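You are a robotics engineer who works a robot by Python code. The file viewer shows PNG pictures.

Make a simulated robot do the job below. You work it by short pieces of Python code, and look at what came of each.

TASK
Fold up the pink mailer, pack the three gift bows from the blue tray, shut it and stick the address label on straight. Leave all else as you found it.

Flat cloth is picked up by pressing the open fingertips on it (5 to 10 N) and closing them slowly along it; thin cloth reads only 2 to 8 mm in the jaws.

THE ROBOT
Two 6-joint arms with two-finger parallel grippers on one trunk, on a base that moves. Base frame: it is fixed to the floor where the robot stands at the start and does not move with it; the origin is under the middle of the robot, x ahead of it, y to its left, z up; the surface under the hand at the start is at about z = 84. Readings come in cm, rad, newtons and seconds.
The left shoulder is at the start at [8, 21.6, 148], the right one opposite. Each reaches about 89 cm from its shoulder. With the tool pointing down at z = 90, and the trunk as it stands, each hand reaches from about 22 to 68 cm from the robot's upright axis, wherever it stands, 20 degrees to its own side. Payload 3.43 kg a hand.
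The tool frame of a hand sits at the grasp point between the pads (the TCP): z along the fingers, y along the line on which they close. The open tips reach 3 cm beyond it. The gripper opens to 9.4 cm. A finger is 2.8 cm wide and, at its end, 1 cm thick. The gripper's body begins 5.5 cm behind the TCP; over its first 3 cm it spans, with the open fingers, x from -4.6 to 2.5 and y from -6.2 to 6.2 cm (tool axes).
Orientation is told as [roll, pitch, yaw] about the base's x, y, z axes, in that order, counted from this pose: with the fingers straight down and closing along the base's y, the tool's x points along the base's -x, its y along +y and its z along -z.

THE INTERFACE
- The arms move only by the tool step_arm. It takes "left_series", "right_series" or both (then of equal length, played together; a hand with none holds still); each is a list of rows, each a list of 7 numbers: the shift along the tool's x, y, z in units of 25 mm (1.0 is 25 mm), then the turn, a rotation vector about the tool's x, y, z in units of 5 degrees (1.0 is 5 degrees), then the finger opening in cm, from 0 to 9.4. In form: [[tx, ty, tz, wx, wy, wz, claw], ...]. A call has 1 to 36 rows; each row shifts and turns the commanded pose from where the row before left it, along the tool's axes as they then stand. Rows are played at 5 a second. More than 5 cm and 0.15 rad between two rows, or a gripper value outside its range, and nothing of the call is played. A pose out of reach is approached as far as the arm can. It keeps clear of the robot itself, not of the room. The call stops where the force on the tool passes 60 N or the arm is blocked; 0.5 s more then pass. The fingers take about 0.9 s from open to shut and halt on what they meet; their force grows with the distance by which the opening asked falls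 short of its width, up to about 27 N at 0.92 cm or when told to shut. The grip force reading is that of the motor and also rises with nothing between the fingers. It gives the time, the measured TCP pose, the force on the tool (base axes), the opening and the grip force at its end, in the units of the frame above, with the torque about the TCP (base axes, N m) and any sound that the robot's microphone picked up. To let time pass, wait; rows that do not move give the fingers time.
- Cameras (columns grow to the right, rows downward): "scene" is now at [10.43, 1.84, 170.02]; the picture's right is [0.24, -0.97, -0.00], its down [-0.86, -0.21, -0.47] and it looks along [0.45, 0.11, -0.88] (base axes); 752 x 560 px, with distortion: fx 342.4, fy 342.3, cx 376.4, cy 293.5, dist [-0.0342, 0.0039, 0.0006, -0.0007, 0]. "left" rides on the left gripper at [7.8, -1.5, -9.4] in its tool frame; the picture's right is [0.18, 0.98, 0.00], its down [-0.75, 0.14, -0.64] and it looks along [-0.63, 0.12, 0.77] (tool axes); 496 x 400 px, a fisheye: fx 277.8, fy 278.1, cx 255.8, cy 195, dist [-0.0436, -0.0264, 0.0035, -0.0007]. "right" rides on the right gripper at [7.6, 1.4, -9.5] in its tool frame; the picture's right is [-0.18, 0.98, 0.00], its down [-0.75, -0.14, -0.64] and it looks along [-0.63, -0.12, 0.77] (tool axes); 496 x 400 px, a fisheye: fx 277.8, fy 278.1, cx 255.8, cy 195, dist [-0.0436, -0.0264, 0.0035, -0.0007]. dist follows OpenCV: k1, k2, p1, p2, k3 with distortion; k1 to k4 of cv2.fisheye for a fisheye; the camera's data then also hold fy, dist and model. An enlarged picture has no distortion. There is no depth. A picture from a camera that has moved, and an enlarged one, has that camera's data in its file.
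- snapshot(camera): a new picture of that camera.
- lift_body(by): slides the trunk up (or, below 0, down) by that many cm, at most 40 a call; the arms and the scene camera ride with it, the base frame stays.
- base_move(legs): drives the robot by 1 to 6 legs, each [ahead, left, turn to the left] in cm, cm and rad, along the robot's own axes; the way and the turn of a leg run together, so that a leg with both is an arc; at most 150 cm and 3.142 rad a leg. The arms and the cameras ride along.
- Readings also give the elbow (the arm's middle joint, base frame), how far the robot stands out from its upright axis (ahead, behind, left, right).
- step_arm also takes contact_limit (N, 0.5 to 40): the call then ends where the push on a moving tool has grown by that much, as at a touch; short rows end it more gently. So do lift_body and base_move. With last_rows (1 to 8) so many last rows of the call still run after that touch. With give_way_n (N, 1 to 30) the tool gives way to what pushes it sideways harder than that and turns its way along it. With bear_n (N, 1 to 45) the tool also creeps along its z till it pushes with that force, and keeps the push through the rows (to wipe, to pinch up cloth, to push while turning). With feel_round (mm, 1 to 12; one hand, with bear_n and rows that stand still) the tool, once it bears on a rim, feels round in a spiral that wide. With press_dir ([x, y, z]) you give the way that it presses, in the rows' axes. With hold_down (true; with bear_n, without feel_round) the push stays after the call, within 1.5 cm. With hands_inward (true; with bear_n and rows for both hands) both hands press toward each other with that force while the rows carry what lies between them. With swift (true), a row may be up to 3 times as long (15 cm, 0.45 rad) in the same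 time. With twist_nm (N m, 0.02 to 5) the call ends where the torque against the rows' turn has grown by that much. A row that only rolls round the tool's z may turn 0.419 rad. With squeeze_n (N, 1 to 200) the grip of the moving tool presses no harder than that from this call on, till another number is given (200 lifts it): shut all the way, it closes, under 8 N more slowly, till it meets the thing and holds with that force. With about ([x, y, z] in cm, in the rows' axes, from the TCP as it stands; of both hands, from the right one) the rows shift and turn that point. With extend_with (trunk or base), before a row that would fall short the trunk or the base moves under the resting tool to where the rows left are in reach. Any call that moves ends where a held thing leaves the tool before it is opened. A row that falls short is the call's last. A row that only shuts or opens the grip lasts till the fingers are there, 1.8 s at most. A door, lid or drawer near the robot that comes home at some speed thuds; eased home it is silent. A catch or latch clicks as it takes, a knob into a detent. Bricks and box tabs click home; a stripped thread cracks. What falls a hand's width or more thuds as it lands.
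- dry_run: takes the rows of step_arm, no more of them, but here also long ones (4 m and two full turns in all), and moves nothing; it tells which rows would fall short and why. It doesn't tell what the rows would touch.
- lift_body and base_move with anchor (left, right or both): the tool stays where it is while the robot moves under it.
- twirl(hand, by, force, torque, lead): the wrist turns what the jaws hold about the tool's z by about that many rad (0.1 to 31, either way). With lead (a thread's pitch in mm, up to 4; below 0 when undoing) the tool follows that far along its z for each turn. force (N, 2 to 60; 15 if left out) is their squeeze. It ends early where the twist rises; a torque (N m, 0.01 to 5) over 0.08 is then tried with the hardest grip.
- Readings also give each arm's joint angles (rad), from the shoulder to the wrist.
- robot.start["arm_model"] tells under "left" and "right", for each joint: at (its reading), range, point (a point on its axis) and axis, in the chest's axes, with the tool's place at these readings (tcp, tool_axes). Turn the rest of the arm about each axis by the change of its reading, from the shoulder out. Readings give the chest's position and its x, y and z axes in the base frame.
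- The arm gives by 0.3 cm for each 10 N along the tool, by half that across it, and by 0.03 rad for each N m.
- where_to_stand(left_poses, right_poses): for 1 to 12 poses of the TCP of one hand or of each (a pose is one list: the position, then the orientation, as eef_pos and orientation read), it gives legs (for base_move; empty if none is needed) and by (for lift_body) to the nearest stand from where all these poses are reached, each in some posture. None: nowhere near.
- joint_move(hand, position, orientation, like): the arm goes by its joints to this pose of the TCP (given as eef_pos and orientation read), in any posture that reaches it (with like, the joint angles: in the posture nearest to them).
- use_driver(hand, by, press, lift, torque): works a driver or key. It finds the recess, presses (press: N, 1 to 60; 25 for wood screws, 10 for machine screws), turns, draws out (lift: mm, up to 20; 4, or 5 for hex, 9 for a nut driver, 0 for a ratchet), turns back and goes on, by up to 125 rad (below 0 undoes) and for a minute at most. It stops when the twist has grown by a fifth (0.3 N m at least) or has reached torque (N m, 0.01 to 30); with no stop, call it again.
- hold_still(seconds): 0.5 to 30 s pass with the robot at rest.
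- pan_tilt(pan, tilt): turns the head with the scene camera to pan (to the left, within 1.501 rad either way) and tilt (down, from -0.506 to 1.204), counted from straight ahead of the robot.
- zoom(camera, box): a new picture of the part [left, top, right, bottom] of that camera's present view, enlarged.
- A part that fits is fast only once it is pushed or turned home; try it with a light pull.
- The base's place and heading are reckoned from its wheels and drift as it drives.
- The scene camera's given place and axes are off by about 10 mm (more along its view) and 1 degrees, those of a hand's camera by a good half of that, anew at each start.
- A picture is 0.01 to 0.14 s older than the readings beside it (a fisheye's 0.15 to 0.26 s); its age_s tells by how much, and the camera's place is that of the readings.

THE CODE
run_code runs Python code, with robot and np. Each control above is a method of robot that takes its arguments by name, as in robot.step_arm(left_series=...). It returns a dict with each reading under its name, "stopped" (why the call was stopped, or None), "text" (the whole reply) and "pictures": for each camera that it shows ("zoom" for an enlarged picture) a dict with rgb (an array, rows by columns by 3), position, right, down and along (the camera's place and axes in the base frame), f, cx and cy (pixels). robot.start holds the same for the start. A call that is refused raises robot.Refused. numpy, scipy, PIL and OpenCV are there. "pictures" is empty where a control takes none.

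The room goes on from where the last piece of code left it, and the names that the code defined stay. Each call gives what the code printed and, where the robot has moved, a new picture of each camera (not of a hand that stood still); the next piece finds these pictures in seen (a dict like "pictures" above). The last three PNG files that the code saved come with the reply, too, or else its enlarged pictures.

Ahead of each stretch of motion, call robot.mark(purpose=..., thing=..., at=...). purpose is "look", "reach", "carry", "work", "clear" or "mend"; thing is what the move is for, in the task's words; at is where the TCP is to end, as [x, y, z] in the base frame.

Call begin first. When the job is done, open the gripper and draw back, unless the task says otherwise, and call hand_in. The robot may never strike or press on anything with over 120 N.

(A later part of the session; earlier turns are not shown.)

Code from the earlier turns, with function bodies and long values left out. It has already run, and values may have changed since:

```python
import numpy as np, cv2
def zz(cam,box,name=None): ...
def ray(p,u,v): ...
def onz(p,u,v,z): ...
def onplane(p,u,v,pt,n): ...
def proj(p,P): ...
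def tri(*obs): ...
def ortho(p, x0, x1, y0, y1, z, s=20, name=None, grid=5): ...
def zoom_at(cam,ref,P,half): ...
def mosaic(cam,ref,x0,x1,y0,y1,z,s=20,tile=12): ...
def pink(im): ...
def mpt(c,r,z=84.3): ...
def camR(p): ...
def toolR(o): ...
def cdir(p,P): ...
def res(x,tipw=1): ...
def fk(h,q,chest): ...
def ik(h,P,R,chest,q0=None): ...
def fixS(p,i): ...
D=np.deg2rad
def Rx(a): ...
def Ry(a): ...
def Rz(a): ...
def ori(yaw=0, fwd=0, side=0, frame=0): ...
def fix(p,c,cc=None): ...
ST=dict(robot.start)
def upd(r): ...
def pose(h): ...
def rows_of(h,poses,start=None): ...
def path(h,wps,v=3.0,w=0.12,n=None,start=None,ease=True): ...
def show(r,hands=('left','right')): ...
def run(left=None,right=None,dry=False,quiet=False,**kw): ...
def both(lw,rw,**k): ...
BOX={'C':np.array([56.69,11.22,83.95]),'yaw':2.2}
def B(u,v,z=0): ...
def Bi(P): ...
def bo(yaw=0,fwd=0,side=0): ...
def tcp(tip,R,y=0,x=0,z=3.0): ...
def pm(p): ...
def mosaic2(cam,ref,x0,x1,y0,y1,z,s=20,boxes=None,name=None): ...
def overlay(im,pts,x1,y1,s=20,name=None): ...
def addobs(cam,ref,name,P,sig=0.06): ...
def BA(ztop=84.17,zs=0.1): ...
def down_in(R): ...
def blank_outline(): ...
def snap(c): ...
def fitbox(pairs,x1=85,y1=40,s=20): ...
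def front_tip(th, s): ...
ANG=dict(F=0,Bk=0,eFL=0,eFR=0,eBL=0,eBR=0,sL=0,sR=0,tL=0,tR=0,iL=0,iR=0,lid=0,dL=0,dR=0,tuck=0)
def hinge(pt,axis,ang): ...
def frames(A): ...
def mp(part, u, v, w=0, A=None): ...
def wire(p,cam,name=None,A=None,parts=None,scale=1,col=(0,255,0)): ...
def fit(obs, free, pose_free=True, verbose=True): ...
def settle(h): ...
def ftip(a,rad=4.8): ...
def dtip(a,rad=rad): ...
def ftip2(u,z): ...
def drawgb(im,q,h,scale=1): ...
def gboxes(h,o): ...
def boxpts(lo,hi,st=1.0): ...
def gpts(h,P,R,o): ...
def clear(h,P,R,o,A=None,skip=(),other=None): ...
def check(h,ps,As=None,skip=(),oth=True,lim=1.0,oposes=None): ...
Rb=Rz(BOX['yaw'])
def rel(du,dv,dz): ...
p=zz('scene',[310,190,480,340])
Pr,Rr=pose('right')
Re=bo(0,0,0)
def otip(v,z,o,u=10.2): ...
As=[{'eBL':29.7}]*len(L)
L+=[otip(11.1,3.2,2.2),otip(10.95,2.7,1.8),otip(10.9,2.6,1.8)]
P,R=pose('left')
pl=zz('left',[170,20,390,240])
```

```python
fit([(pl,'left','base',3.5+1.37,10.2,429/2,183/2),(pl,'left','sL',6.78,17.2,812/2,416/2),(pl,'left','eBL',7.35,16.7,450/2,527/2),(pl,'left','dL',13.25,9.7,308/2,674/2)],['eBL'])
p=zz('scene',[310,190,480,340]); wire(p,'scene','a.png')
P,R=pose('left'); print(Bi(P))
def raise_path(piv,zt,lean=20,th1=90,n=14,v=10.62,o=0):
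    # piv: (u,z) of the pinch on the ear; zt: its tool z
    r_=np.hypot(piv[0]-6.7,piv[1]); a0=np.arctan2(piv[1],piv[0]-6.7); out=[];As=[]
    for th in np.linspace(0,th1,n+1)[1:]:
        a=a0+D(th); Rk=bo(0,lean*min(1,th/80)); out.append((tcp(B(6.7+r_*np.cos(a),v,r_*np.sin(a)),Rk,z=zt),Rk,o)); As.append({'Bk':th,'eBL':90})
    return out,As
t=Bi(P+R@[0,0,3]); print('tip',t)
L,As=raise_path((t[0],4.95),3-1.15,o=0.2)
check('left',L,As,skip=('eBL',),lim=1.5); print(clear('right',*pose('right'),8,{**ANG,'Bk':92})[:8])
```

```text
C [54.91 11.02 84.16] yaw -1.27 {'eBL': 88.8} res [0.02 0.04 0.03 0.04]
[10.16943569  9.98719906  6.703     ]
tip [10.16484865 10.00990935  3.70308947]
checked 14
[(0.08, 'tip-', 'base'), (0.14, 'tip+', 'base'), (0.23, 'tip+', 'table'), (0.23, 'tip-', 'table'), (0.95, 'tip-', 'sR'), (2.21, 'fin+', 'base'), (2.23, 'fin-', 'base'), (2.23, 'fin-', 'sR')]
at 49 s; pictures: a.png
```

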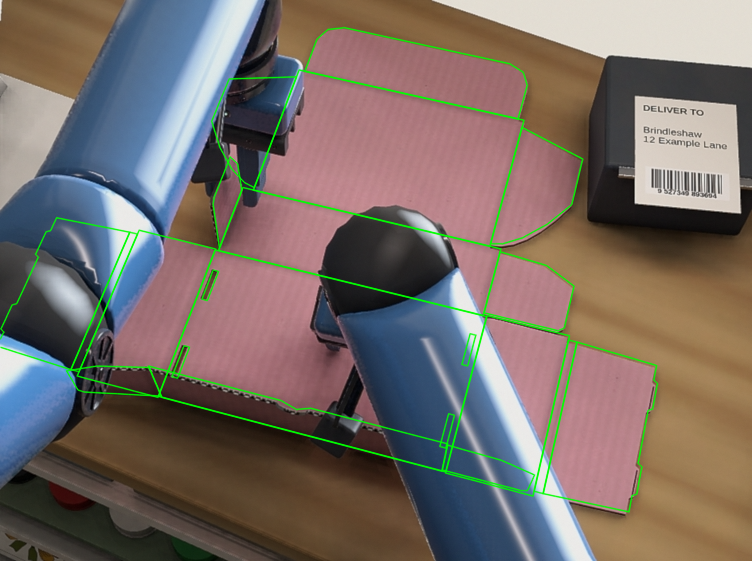

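```python
settle('right'); Pr,Rr=pose('right')
Re=bo(0,0,0)
L=[otip(10.8,3.9,1.8),otip(10.4,3.9,1.8),otip(10.3,3.6,1.8),otip(10.35,2.9,1.8),otip(10.45,2.4,1.8),otip(10.5,2.3,1.8)]
robot.mark(purpose='reach',thing='back ear of the pink mailer',at=L[-1][0].round(1).tolist())
r=run(left=L,contact_limit=12)
settle('left'); P,R=pose('left'); print('outer tip',Bi(P+R@[0,ST['left_width']/2,3]).round(2))
if not r['stopped']:
    Pp=tcp(B(10.2,10.65,2.3),Re)
    r=run(left=[(P+(Pp-P)*k,Re,0) for k in(0,.3,.7,1,1,1,1)],right=[(Pr+[0,0,-z],Rr,8) for z in(.25,.5,.65)],squeeze_n=7)
settle('left'); ANG['eBL']=90
pl=zz('left',[170,20,390,240]); wire(pl,'left','b.png',scale=2);
```

```text
stopped: None | clock 51.5 | chest z 142.12
left [65.28, 20.46, 89.29] [-0.1 -0.1 -1.2] F [-0.3, 1.6, -0.9] T [-0.02, -0.01, -0.02] w 1.84 g 0.4
right [55.76, 6.0, 87.51] [ -0.1 -19.7   0.5] F [-1.7, -1.0, 6.1] T [-0.05, 0.09, 0.03] w 7.99 g 0.1
  > left joints allow a turn about the tool's z of: [2.967, -2.967]
  > stops so far: 1, the hardest at 72 N
outer tip [10.19 10.54  2.16]
stopped: None | clock 52.9 | chest z 142.08
left [65.23, 21.22, 89.49] [-0.1  0.  -1.5] F [1.3, 1.5, 1.4] T [0.03, -0.04, -0.04] w 0.71 g 10.2
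right [55.72, 6.02, 87.49] [ -0.2 -20.3   0.5] F [0.8, -6.8, 15.5] T [-0.12, -0.03, -0.03] w 7.98 g 0.0
  > left joints allow a turn about the tool's z of: [2.967, -2.967]
  > right joints allow a turn about the tool's z of: [2.269, -3.491]
  > stops so far: 1, the hardest at 72 N
at 53 s; pictures: scene, left, b.png
```

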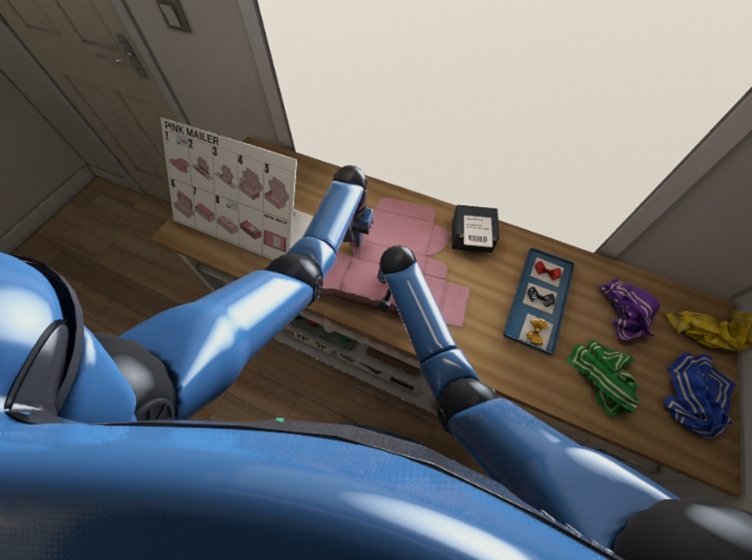

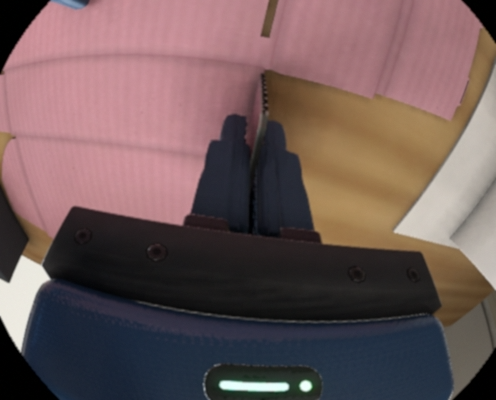

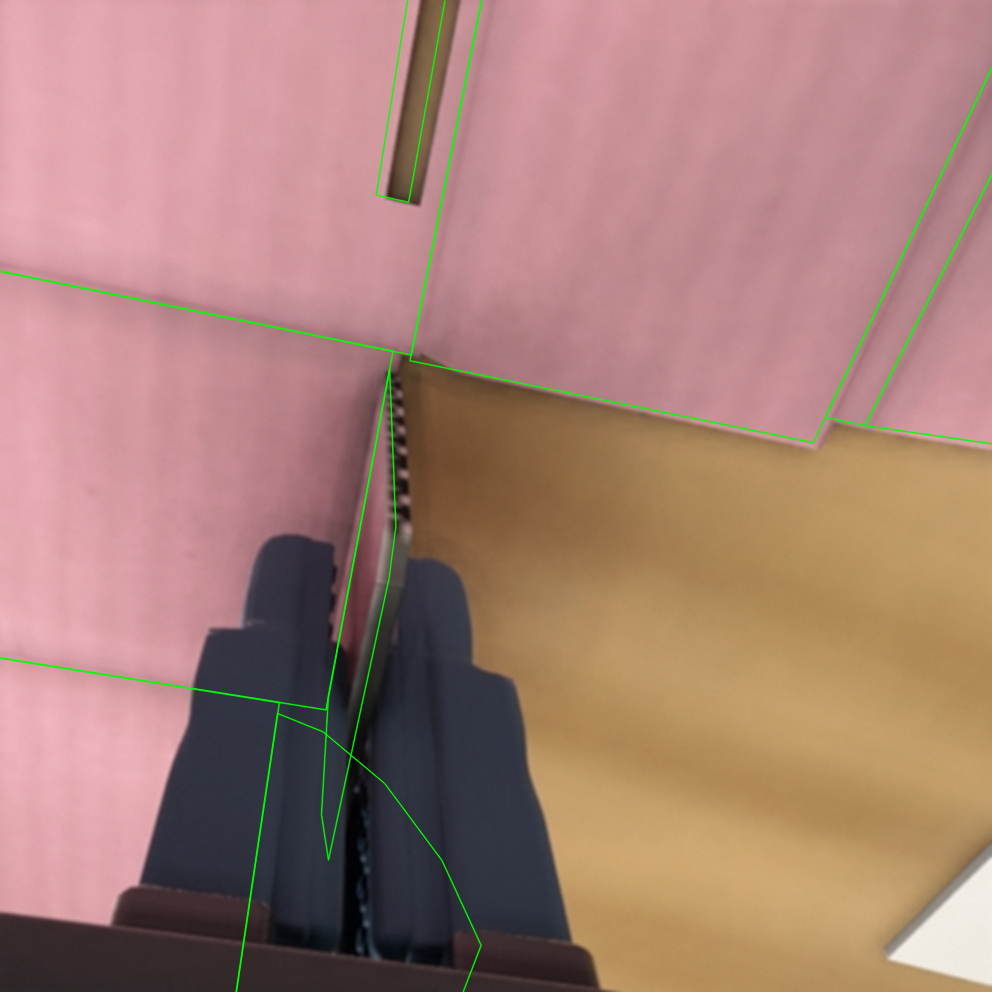

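```python
a=zz('left',[215,95,305,245],'a.png'); b=zz('scene',[335,205,385,262],'b.png'); c=zz('right',[420,130,496,300],'c.png')
```

```text
at 53 s; pictures: a.png, b.png, c.png
```

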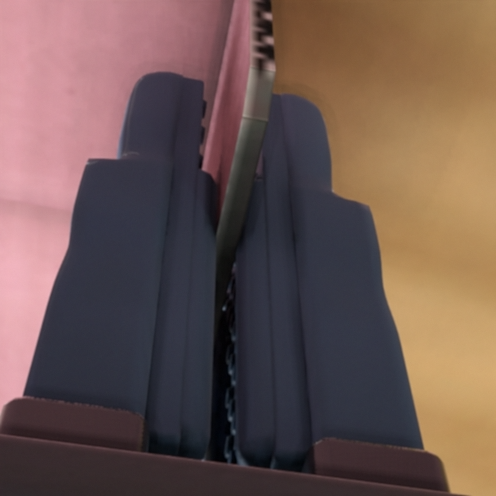

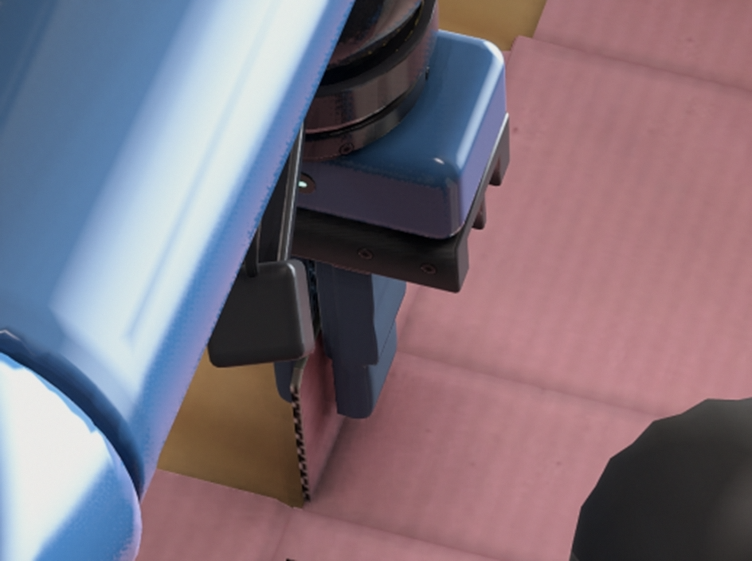

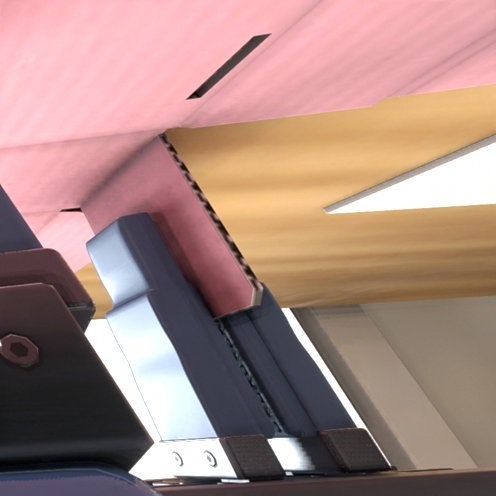

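```python
BOX['C']=BOX['C']+[0.02,0.08,0]
settle('left'); P,R=pose('left'); t=Bi(P); print(t)
r0=np.hypot(t[0]-6.7,t[2]); a0=np.arctan2(t[2],t[0]-6.7)
r1=np.hypot(2.2-6.7,3.8); a1=np.arctan2(3.8,2.2-6.7)
L=[];As=[]; n=18
for k in np.arange(1,n+1)/n:
    s=k*k*(3-2*k)*.4+.6*k; a=a0+(a1-a0)*s; r_=r0+(r1-r0)*s; Rk=bo(0,22*s)
    L.append((B(6.7+r_*np.cos(a),10.62,r_*np.sin(a)),Rk,0)); As.append({'Bk':85*s,'eBL':90})
check('left',[(a,b,.7) for a,b,c in L],As,skip=('eBL',),lim=1.2)
robot.mark(purpose='work',thing='back wall of the pink mailer',at=L[-1][0].round(1).tolist())
r=run(left=L+[L[-1]]*2,contact_limit=16)
settle('left'); ANG['Bk']=83
p=zz('scene',[300,150,490,340]); wire(p,'scene','a.png')
pl=zz('left',[120,20,390,240]); wire(pl,'left','b.png',scale=2);
```

```text
[10.00702902 10.4537053   5.417     ]
15 [(1.04, 'tip+', 'sL'), (1.04, 'tip-', 'base'), (1.05, 'tip+', 'base'), (1.18, 'tip-', 'sL')]
16 [(0.76, 'tip+', 'sL'), (0.76, 'tip-', 'base'), (0.77, 'tip+', 'base'), (0.92, 'tip+', 'table')]
17 [(0.53, 'tip+', 'sL'), (0.54, 'tip+', 'base'), (0.56, 'tip-', 'base'), (0.67, 'tip+', 'table')]
checked 18
stopped: stopped in row 17 (left hand): the force on the tool changed by as much as was asked; the commanded pose now lies on the row's line, as far along as the tool got | clock 57.1 | chest z 142.06
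left [58.3, 21.93, 89.22] [ -0.1 -19.9  -0.3] F [1.2, 1.0, 1.3] T [0.0, 0.16, 0.06] w 0.71 g 10.0
right [55.71, 6.31, 87.58] [  0.  -20.4   1.1] F [0.5, 0.6, 3.5] T [-0.03, 0.05, 0.11] w 7.99 g 0.0
  > left joints allow a turn about the tool's z of: [2.967, -2.967]
  > stops so far: 1, the hardest at 72 N
  > stopped in row 17 (left hand): the force on the tool changed by as much as was asked; the commanded pose now lies on the row's line, as far along as the tool got
at 57 s; pictures: scene, right, left, a.png, b.png
```

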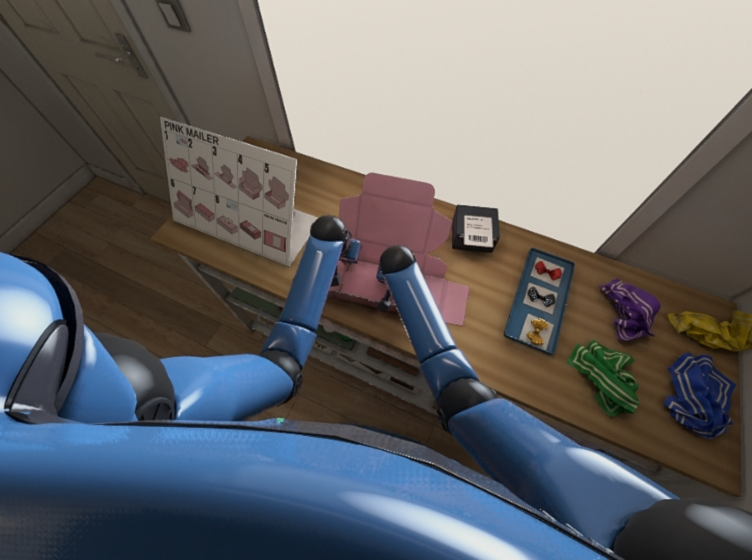

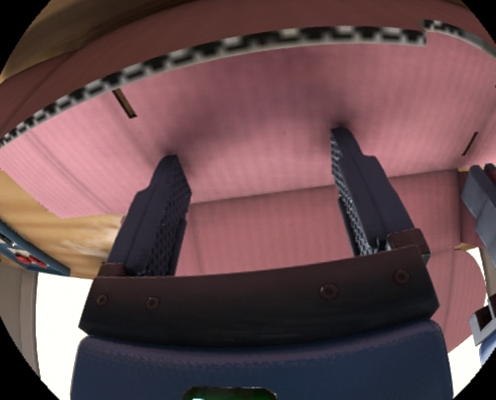

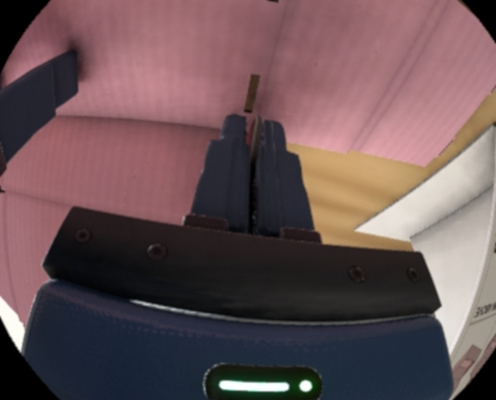

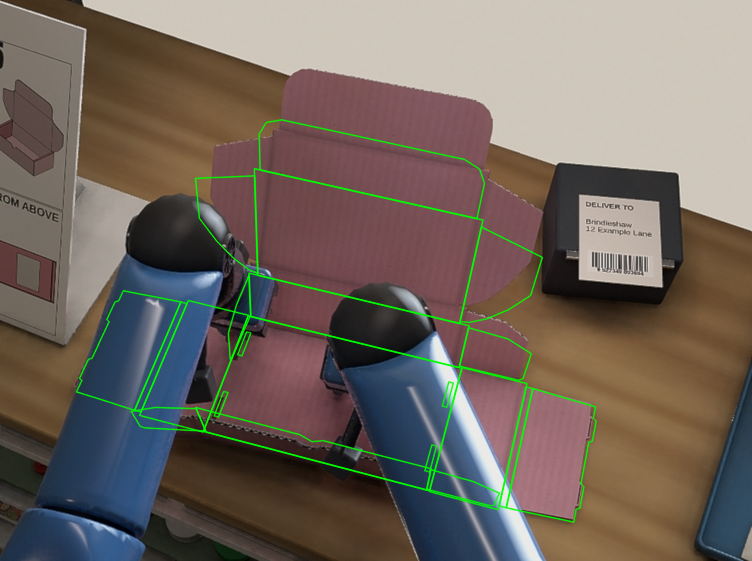

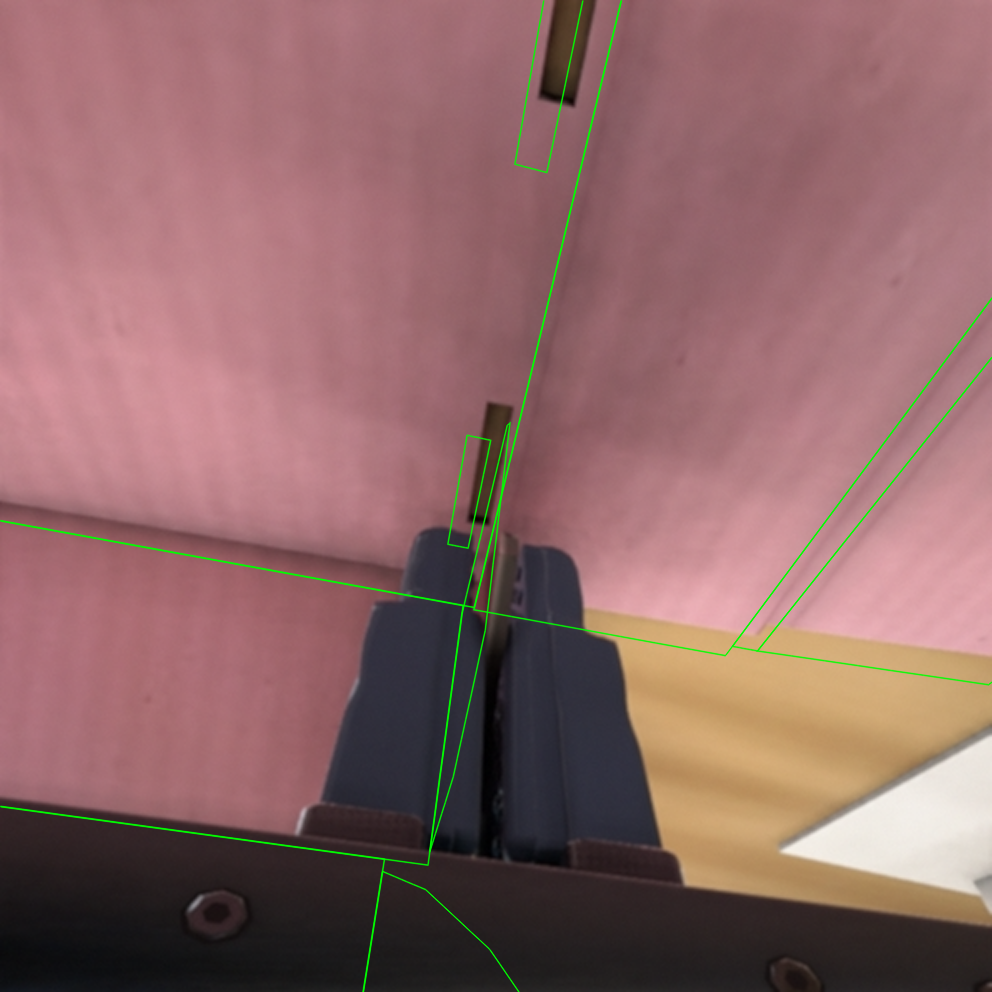

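```python
settle('right'); c=zz('right',[400,110,496,300],'c.png')
ANG['Bk']=70
fit([(pl,'left','base',3.5-1.37,10.2,499/2,405/2),(pl,'left','base',-3.5+1.37,10.2,557/2,100/2),(p,'scene','iR',6.0,-23.94,591,404),(p,'scene','iR',-6.16,-23.87,574,520),
(p,'scene','lid',25.98,9.7,273,130),(p,'scene','dL',23.4,15.1,215,146),(p,'scene','dR',23.4,-15.1,543,210),(p,'scene','eBR',11.22,-16.7,528,337)],['Bk','lid'])
wire(p,'scene','a.png'); wire(c,'right','b.png',scale=2)
P,R=pose('left'); print(Bi(P),Bi(P+R@[1.35,0,3]))
for q in((7.35,16.7),(11.22,16.7),(12.48,14.3),(12.72,10.58)): print(q,(R.T@(mp('eBL',*q)-P)).round(2))
```

```text
C [54.46 11.32 84.16] yaw 0.48 {'Bk': 48.8, 'lid': 12.3} res [0.06 0.04 0.06 0.09 0.09 0.07 0.07 0.05]
[ 3.66037205 10.48358026  5.18      ] [ 3.42392933 10.48760474  1.89875349]
(7.35, 16.7) [1.3  0.08 0.23]
(11.22, 16.7) [-2.1   0.12 -1.63]
(12.48, 14.3) [-4.35  0.16 -0.13]
(12.72, 10.58) [-6.35  0.21  3.02]
at 57 s; pictures: c.png, a.png, b.png
```

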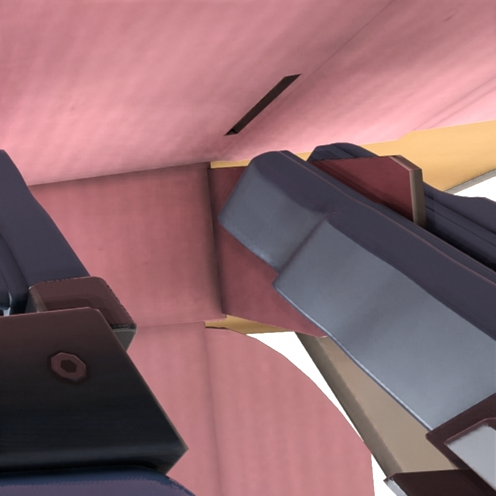

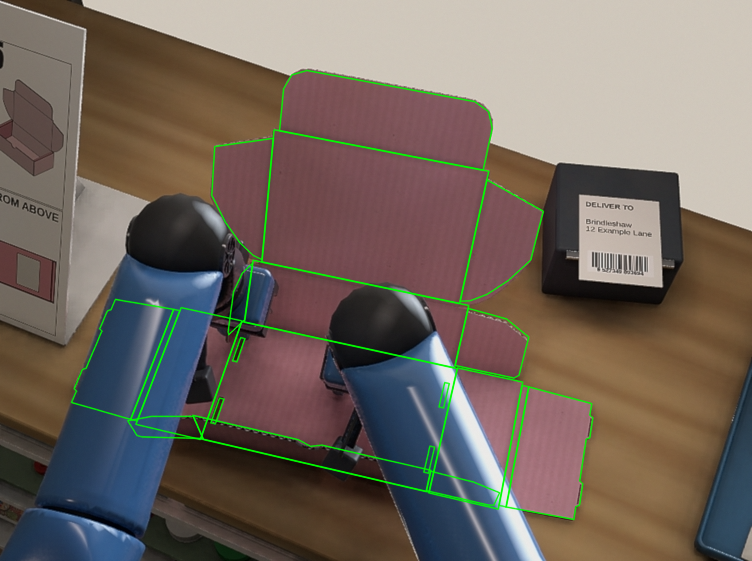

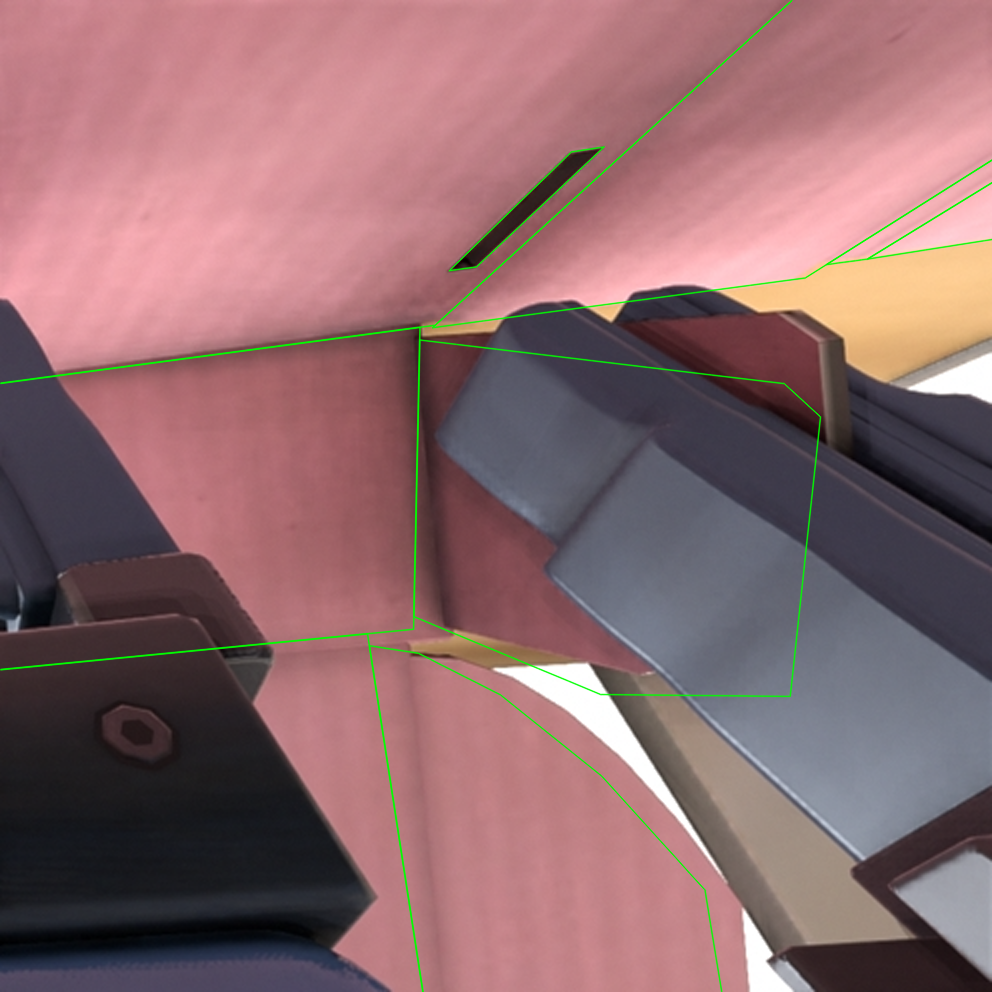

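```python
fit([(pl,'left','base',3.5-1.37,10.2,499/2,405/2),(pl,'left','base',-3.5+1.37,10.2,557/2,100/2),(p,'scene','iR',6.0,-23.94,591,404),(p,'scene','iR',-6.16,-23.87,574,520),
(p,'scene','lid',25.98,9.7,273,130),(p,'scene','dL',23.4,15.1,215,146),(p,'scene','dR',23.4,-15.1,543,210),(p,'scene','eBR',11.22,-16.7,528,337),
(c,'right','eBL',7.35,16.7,824/2,342/2),(c,'right','eBL',6.98,16.3,785/2,313/2),(c,'right','Bk',13,10.58,447/2,640/2),(c,'right','eBL',12.48,14.3,652/2,675/2)],['Bk','lid','eBL'])
wire(c,'right','b.png',scale=2)
for q in((6.98,16.3),(7.35,16.7),(11.22,16.7),(12.48,14.3),(12.72,10.58)): print(q,(R.T@(mp('eBL',*q)-P)).round(2))
```

```text
C [54.46 11.3  84.16] yaw 0.56 {'Bk': 57.3, 'lid': 0.0, 'eBL': 90.3} res [0.06 0.07 0.09 0.08 0.14 0.14 0.04 0.16 0.04 0.06 0.11 0.12]
(6.98, 16.3) [2.17 0.02 1.18]
(7.35, 16.7) [2.12 0.02 0.64]
(11.22, 16.7) [-0.96  0.06 -1.7 ]
(12.48, 14.3) [-3.41  0.12 -0.55]
(12.72, 10.58) [-5.86  0.19  2.26]
at 57 s; pictures: b.png
```

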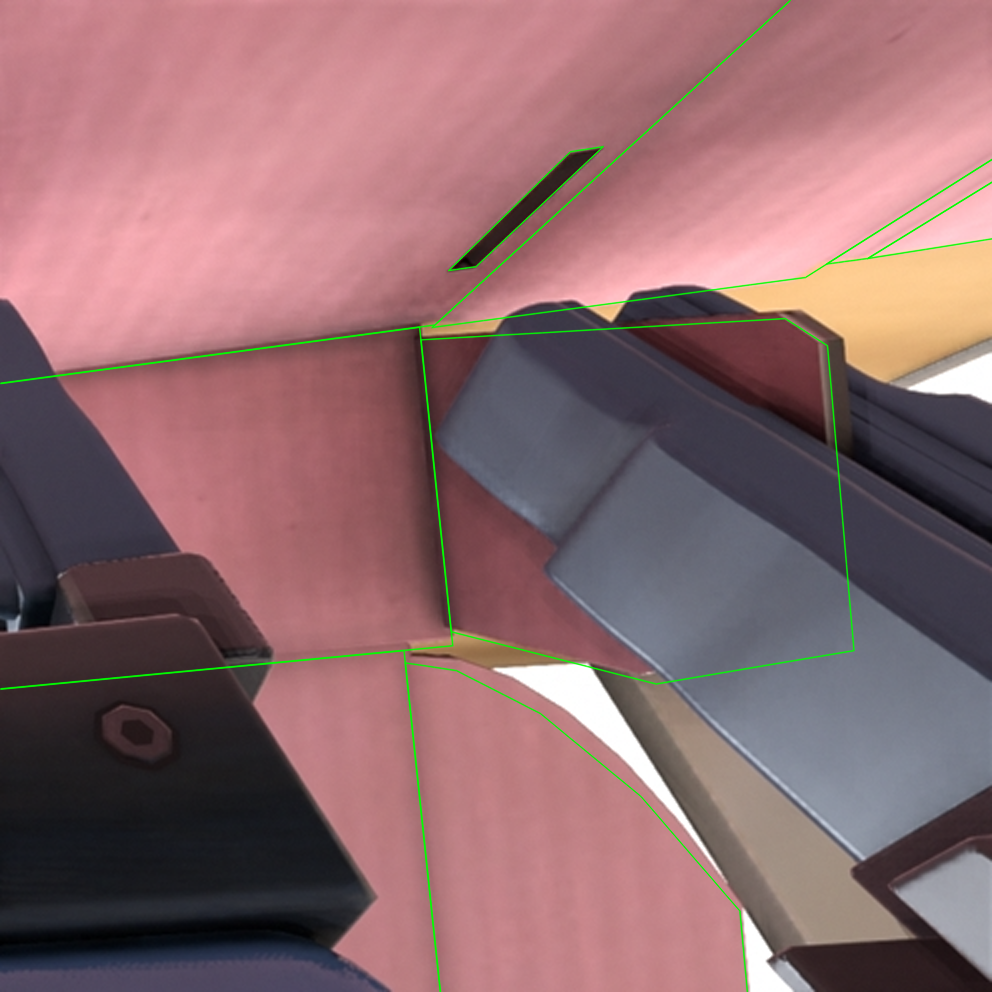

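```python
Pr,Rr=pose('right'); P,R=pose('left')
robot.mark(purpose='work',thing='back wall of the pink mailer',at=B(0.8,10.6,3.3).round(1).tolist())
r=run(right=[(Pr+[0,0,-z],Rr,8) for z in(.3,.65)],quiet=True)
pv=np.array([-1.2,0,-0.4]); t=Bi(P+R@pv); r0=np.hypot(t[0]-6.7,t[2]); a0=np.arctan2(t[2],t[0]-6.7); print(t,r0,np.rad2deg(a0))
L=[];As=[]; n=9
for s in np.arange(1,n+1)/n:
    a=a0+D(31)*s; r_=r0-0.1*s; Rk=bo(0,20-3*s)
    L.append((B(6.7+r_*np.cos(a),10.55,r_*np.sin(a))-Rk@pv,Rk,0)); As.append({'Bk':57+31*s})
check('left',[(a,b,.7) for a,b,c in L],As,skip=('eBL',),lim=0.6)
r=run(left=L+[L[-1]]*2,contact_limit=18)
settle('left'); settle('right'); ANG['Bk']=85
p=zz('scene',[300,150,490,340]); wire(p,'scene','a.png')
c=zz('right',[400,90,496,280]); wire(c,'right','b.png',scale=2)
pl=zz('left',[120,20,390,240]); wire(pl,'left','c.png',scale=2);
```

```text
[ 4.65865426 10.48248455  5.96812619] 6.307584538448656 108.88280732763174
6 [(0.55, 'tip+', 'base'), (0.56, 'tip+', 'sL'), (0.59, 'tip-', 'base')]
7 [(0.28, 'tip-', 'base'), (0.29, 'tip+', 'base'), (0.29, 'tip+', 'sL'), (0.44, 'tip+', 'table')]
8 [(0.06, 'tip+', 'sL'), (0.08, 'tip+', 'base'), (0.09, 'tip-', 'base'), (0.16, 'tip+', 'table')]
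checked 9
stopped: None | clock 60.0 | chest z 142.06
left [55.34, 21.87, 87.74] [ -0.1 -17.6   0.5] F [2.6, 1.1, 4.8] T [0.13, -0.11, 0.05] w 0.7 g 10.3
right [55.48, 6.51, 87.56] [  0.  -20.5   1.5] F [-5.0, 0.5, 16.9] T [-0.12, 0.21, 0.26] w 8.03 g 0.1
  > left joints allow a turn about the tool's z of: [2.967, -2.967]
  > stops so far: 1, the hardest at 72 N
at 60 s; pictures: scene, left, a.png, b.png, c.png
```

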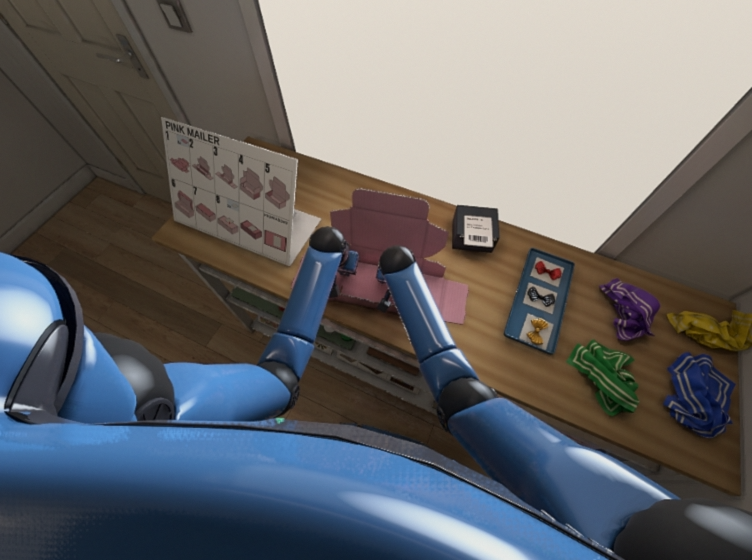

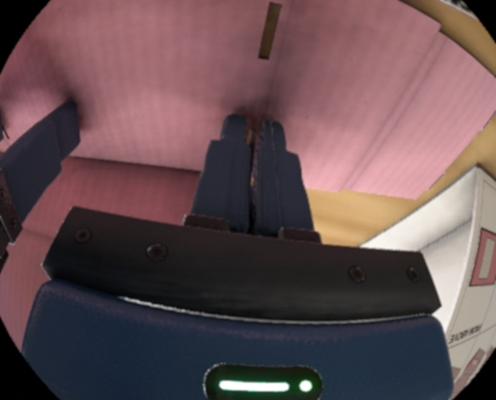

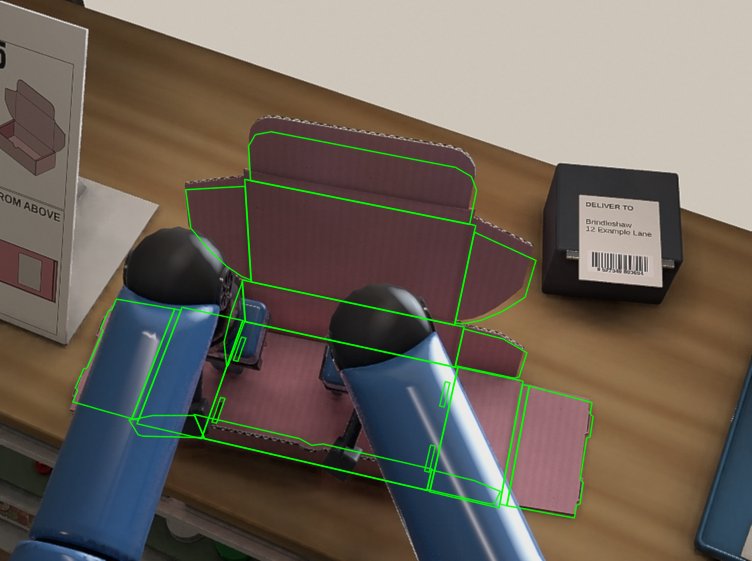

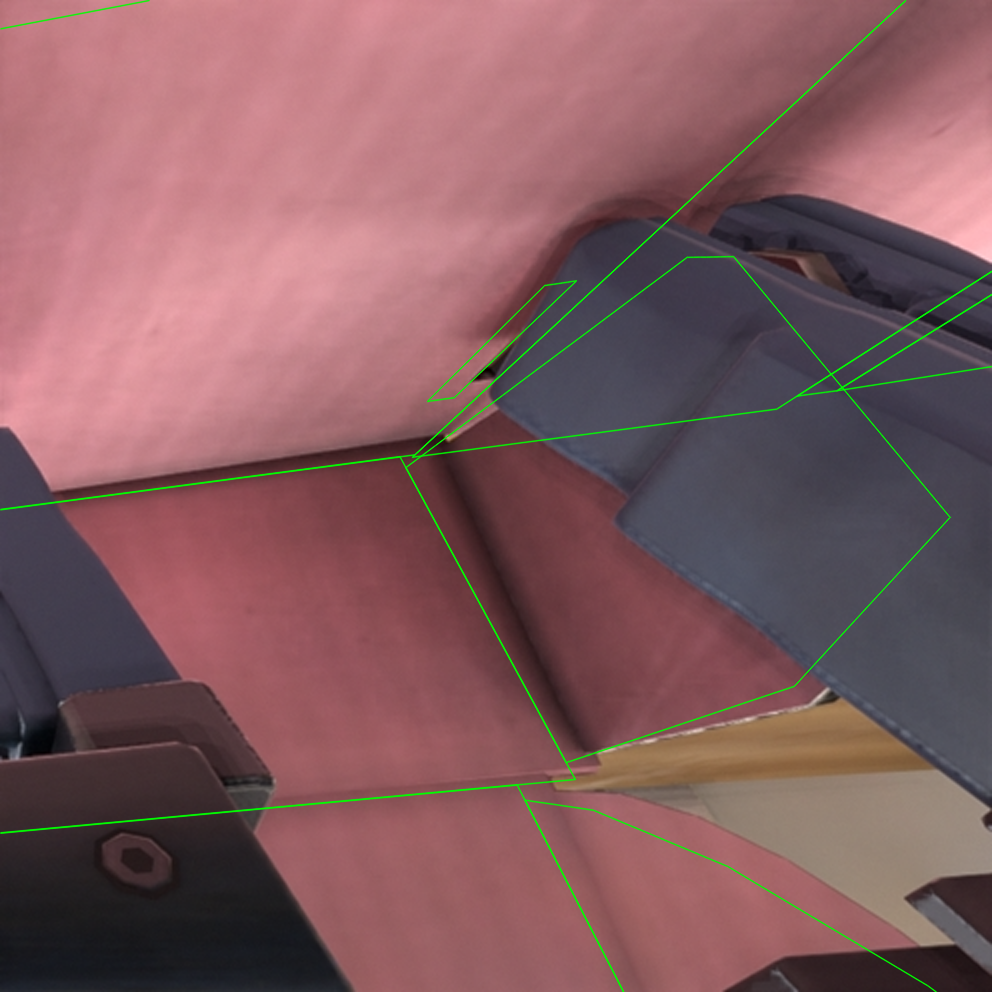

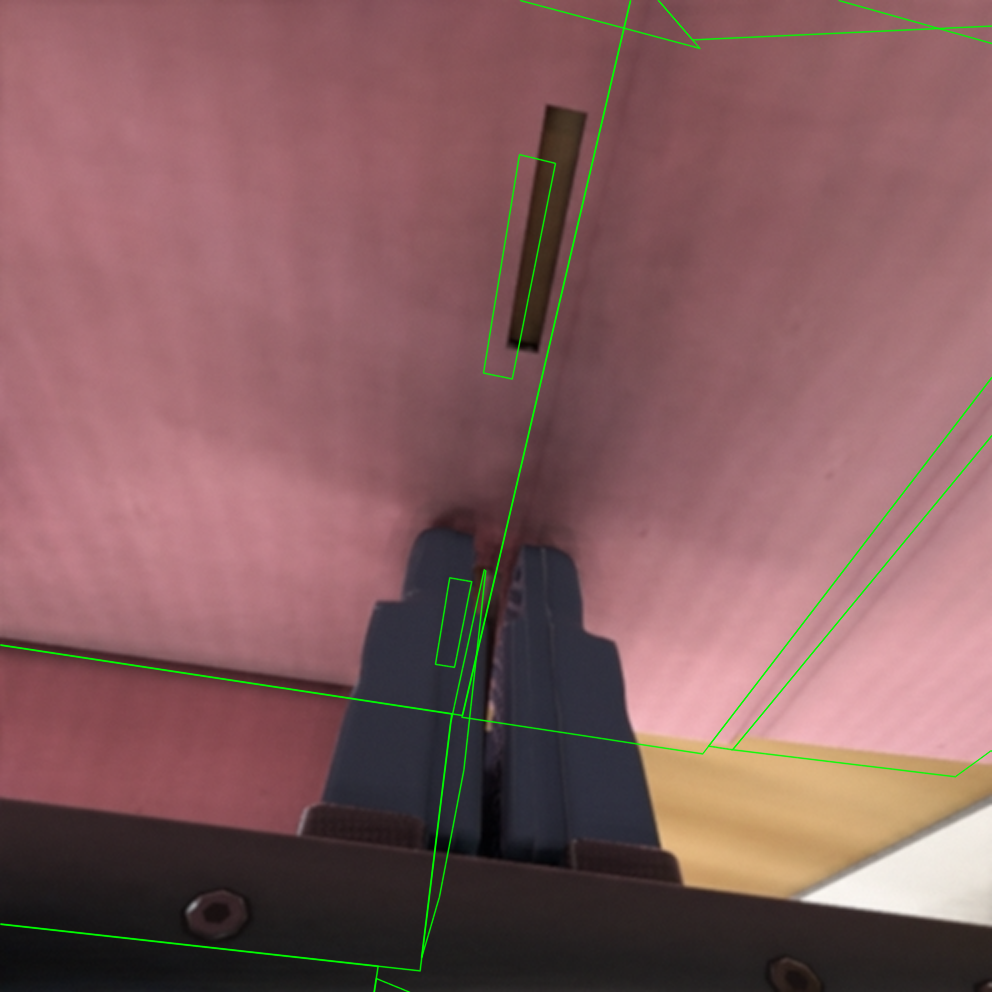

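```python
fit([(pl,'left','base',-3.5-1.37,10.2,566/2,109/2),(pl,'left','base',-3.5+1.37,10.2,523/2,348/2),(p,'scene','iR',6.0,-23.94,589,401),(p,'scene','iR',-6.16,-23.87,573,515),
(p,'scene','lid',25.98,9.7,245,171),(p,'scene','dL',23.4,15.1,185,186),(p,'scene','dR',23.4,-15.1,533,246),
(c,'right','Bk',13,10.58,600/2,768/2),(c,'right','eBL',12.48,14.3,815/2,705/2),(c,'right','eBL',6.95,10.58,447/2,440/2)],['Bk','lid','eBL'])
P,R=pose('left'); print(Bi(P),Bi(P+R@[1.35,0,3]))
for q in((6.98,16.3),(7.35,16.7),(11.22,16.7),(12.48,14.3),(12.72,10.58)): print(q,(R.T@(mp('eBL',*q)-P)).round(2))
wire(p,'scene','a.png');
```

```text
C [54.13 11.5  84.16] yaw 1.85 {'Bk': 80.2, 'lid': 0.1, 'eBL': 94.2} res [0.14 0.16 0.08 0.1  0.16 0.24 0.1  0.06 0.04 0.14]
[ 1.42477516 10.45195804  3.762     ] [ 1.05507592 10.47114667  0.49313869]
(6.98, 16.3) [ 1.04 -0.3   2.3 ]
(7.35, 16.7) [ 1.23 -0.34  1.79]
(11.22, 16.7) [-0.57 -0.31 -1.64]
(12.48, 14.3) [-3.27 -0.07 -1.65]
(12.72, 10.58) [-6.66  0.29 -0.14]
at 60 s; pictures: a.png
```

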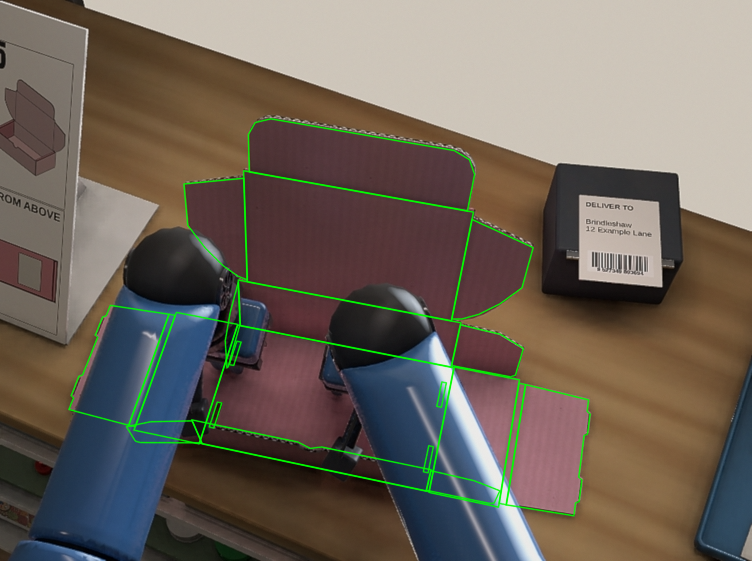

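```python
P,R=pose('left')
t=Bi(P+R@pv); r0=np.hypot(t[0]-6.7,t[2]); a0=np.arctan2(t[2],t[0]-6.7)
L=[]; n=5
for s in np.arange(1,n+1)/n:
    a=a0+D(8)*s; Rk=bo(0,17.6-6.6*s)
    L.append((B(6.7+r0*np.cos(a),10.5+0.1*s,r0*np.sin(a))-Rk@pv,Rk,0))
print(Bi(L[-1][0]+L[-1][1]@[1.35,0,3]))
robot.mark(purpose='work',thing='back wall of the pink mailer',at=L[-1][0].round(1).tolist())
r=run(left=L+[L[-1]]*2,contact_limit=18)
settle('left'); settle('right'); P,R=pose('left'); print(Bi(P+R@[1.35,0,3]))
ANG['Bk']=86; ANG['eBL']=90
p=zz('scene',[300,150,490,340]); wire(p,'scene','a.png')
c=zz('right',[400,90,496,280]); wire(c,'right','b.png',scale=2)
pl=zz('left',[120,20,390,240]); wire(pl,'left','c.png',scale=2);
```

```text
[4.56273872e-03 1.06000000e+01 4.89861312e-02]
stopped: None | clock 61.6 | chest z 142.06
left [54.73, 21.9, 87.52] [ -0.1 -10.9   1.5] F [6.3, 1.0, 8.6] T [0.04, -0.17, 0.05] w 0.68 g 10.0
right [55.49, 6.51, 87.56] [ -0.1 -20.5   1.5] F [-5.5, -0.1, 16.2] T [-0.1, 0.22, 0.21] w 8.03 g 0.5
  > left joints allow a turn about the tool's z of: [2.967, -2.967]
  > stops so far: 1, the hardest at 72 N
[ 0.29188154 10.29616498  0.36205404]
at 62 s; pictures: scene, left, a.png, b.png, c.png
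```

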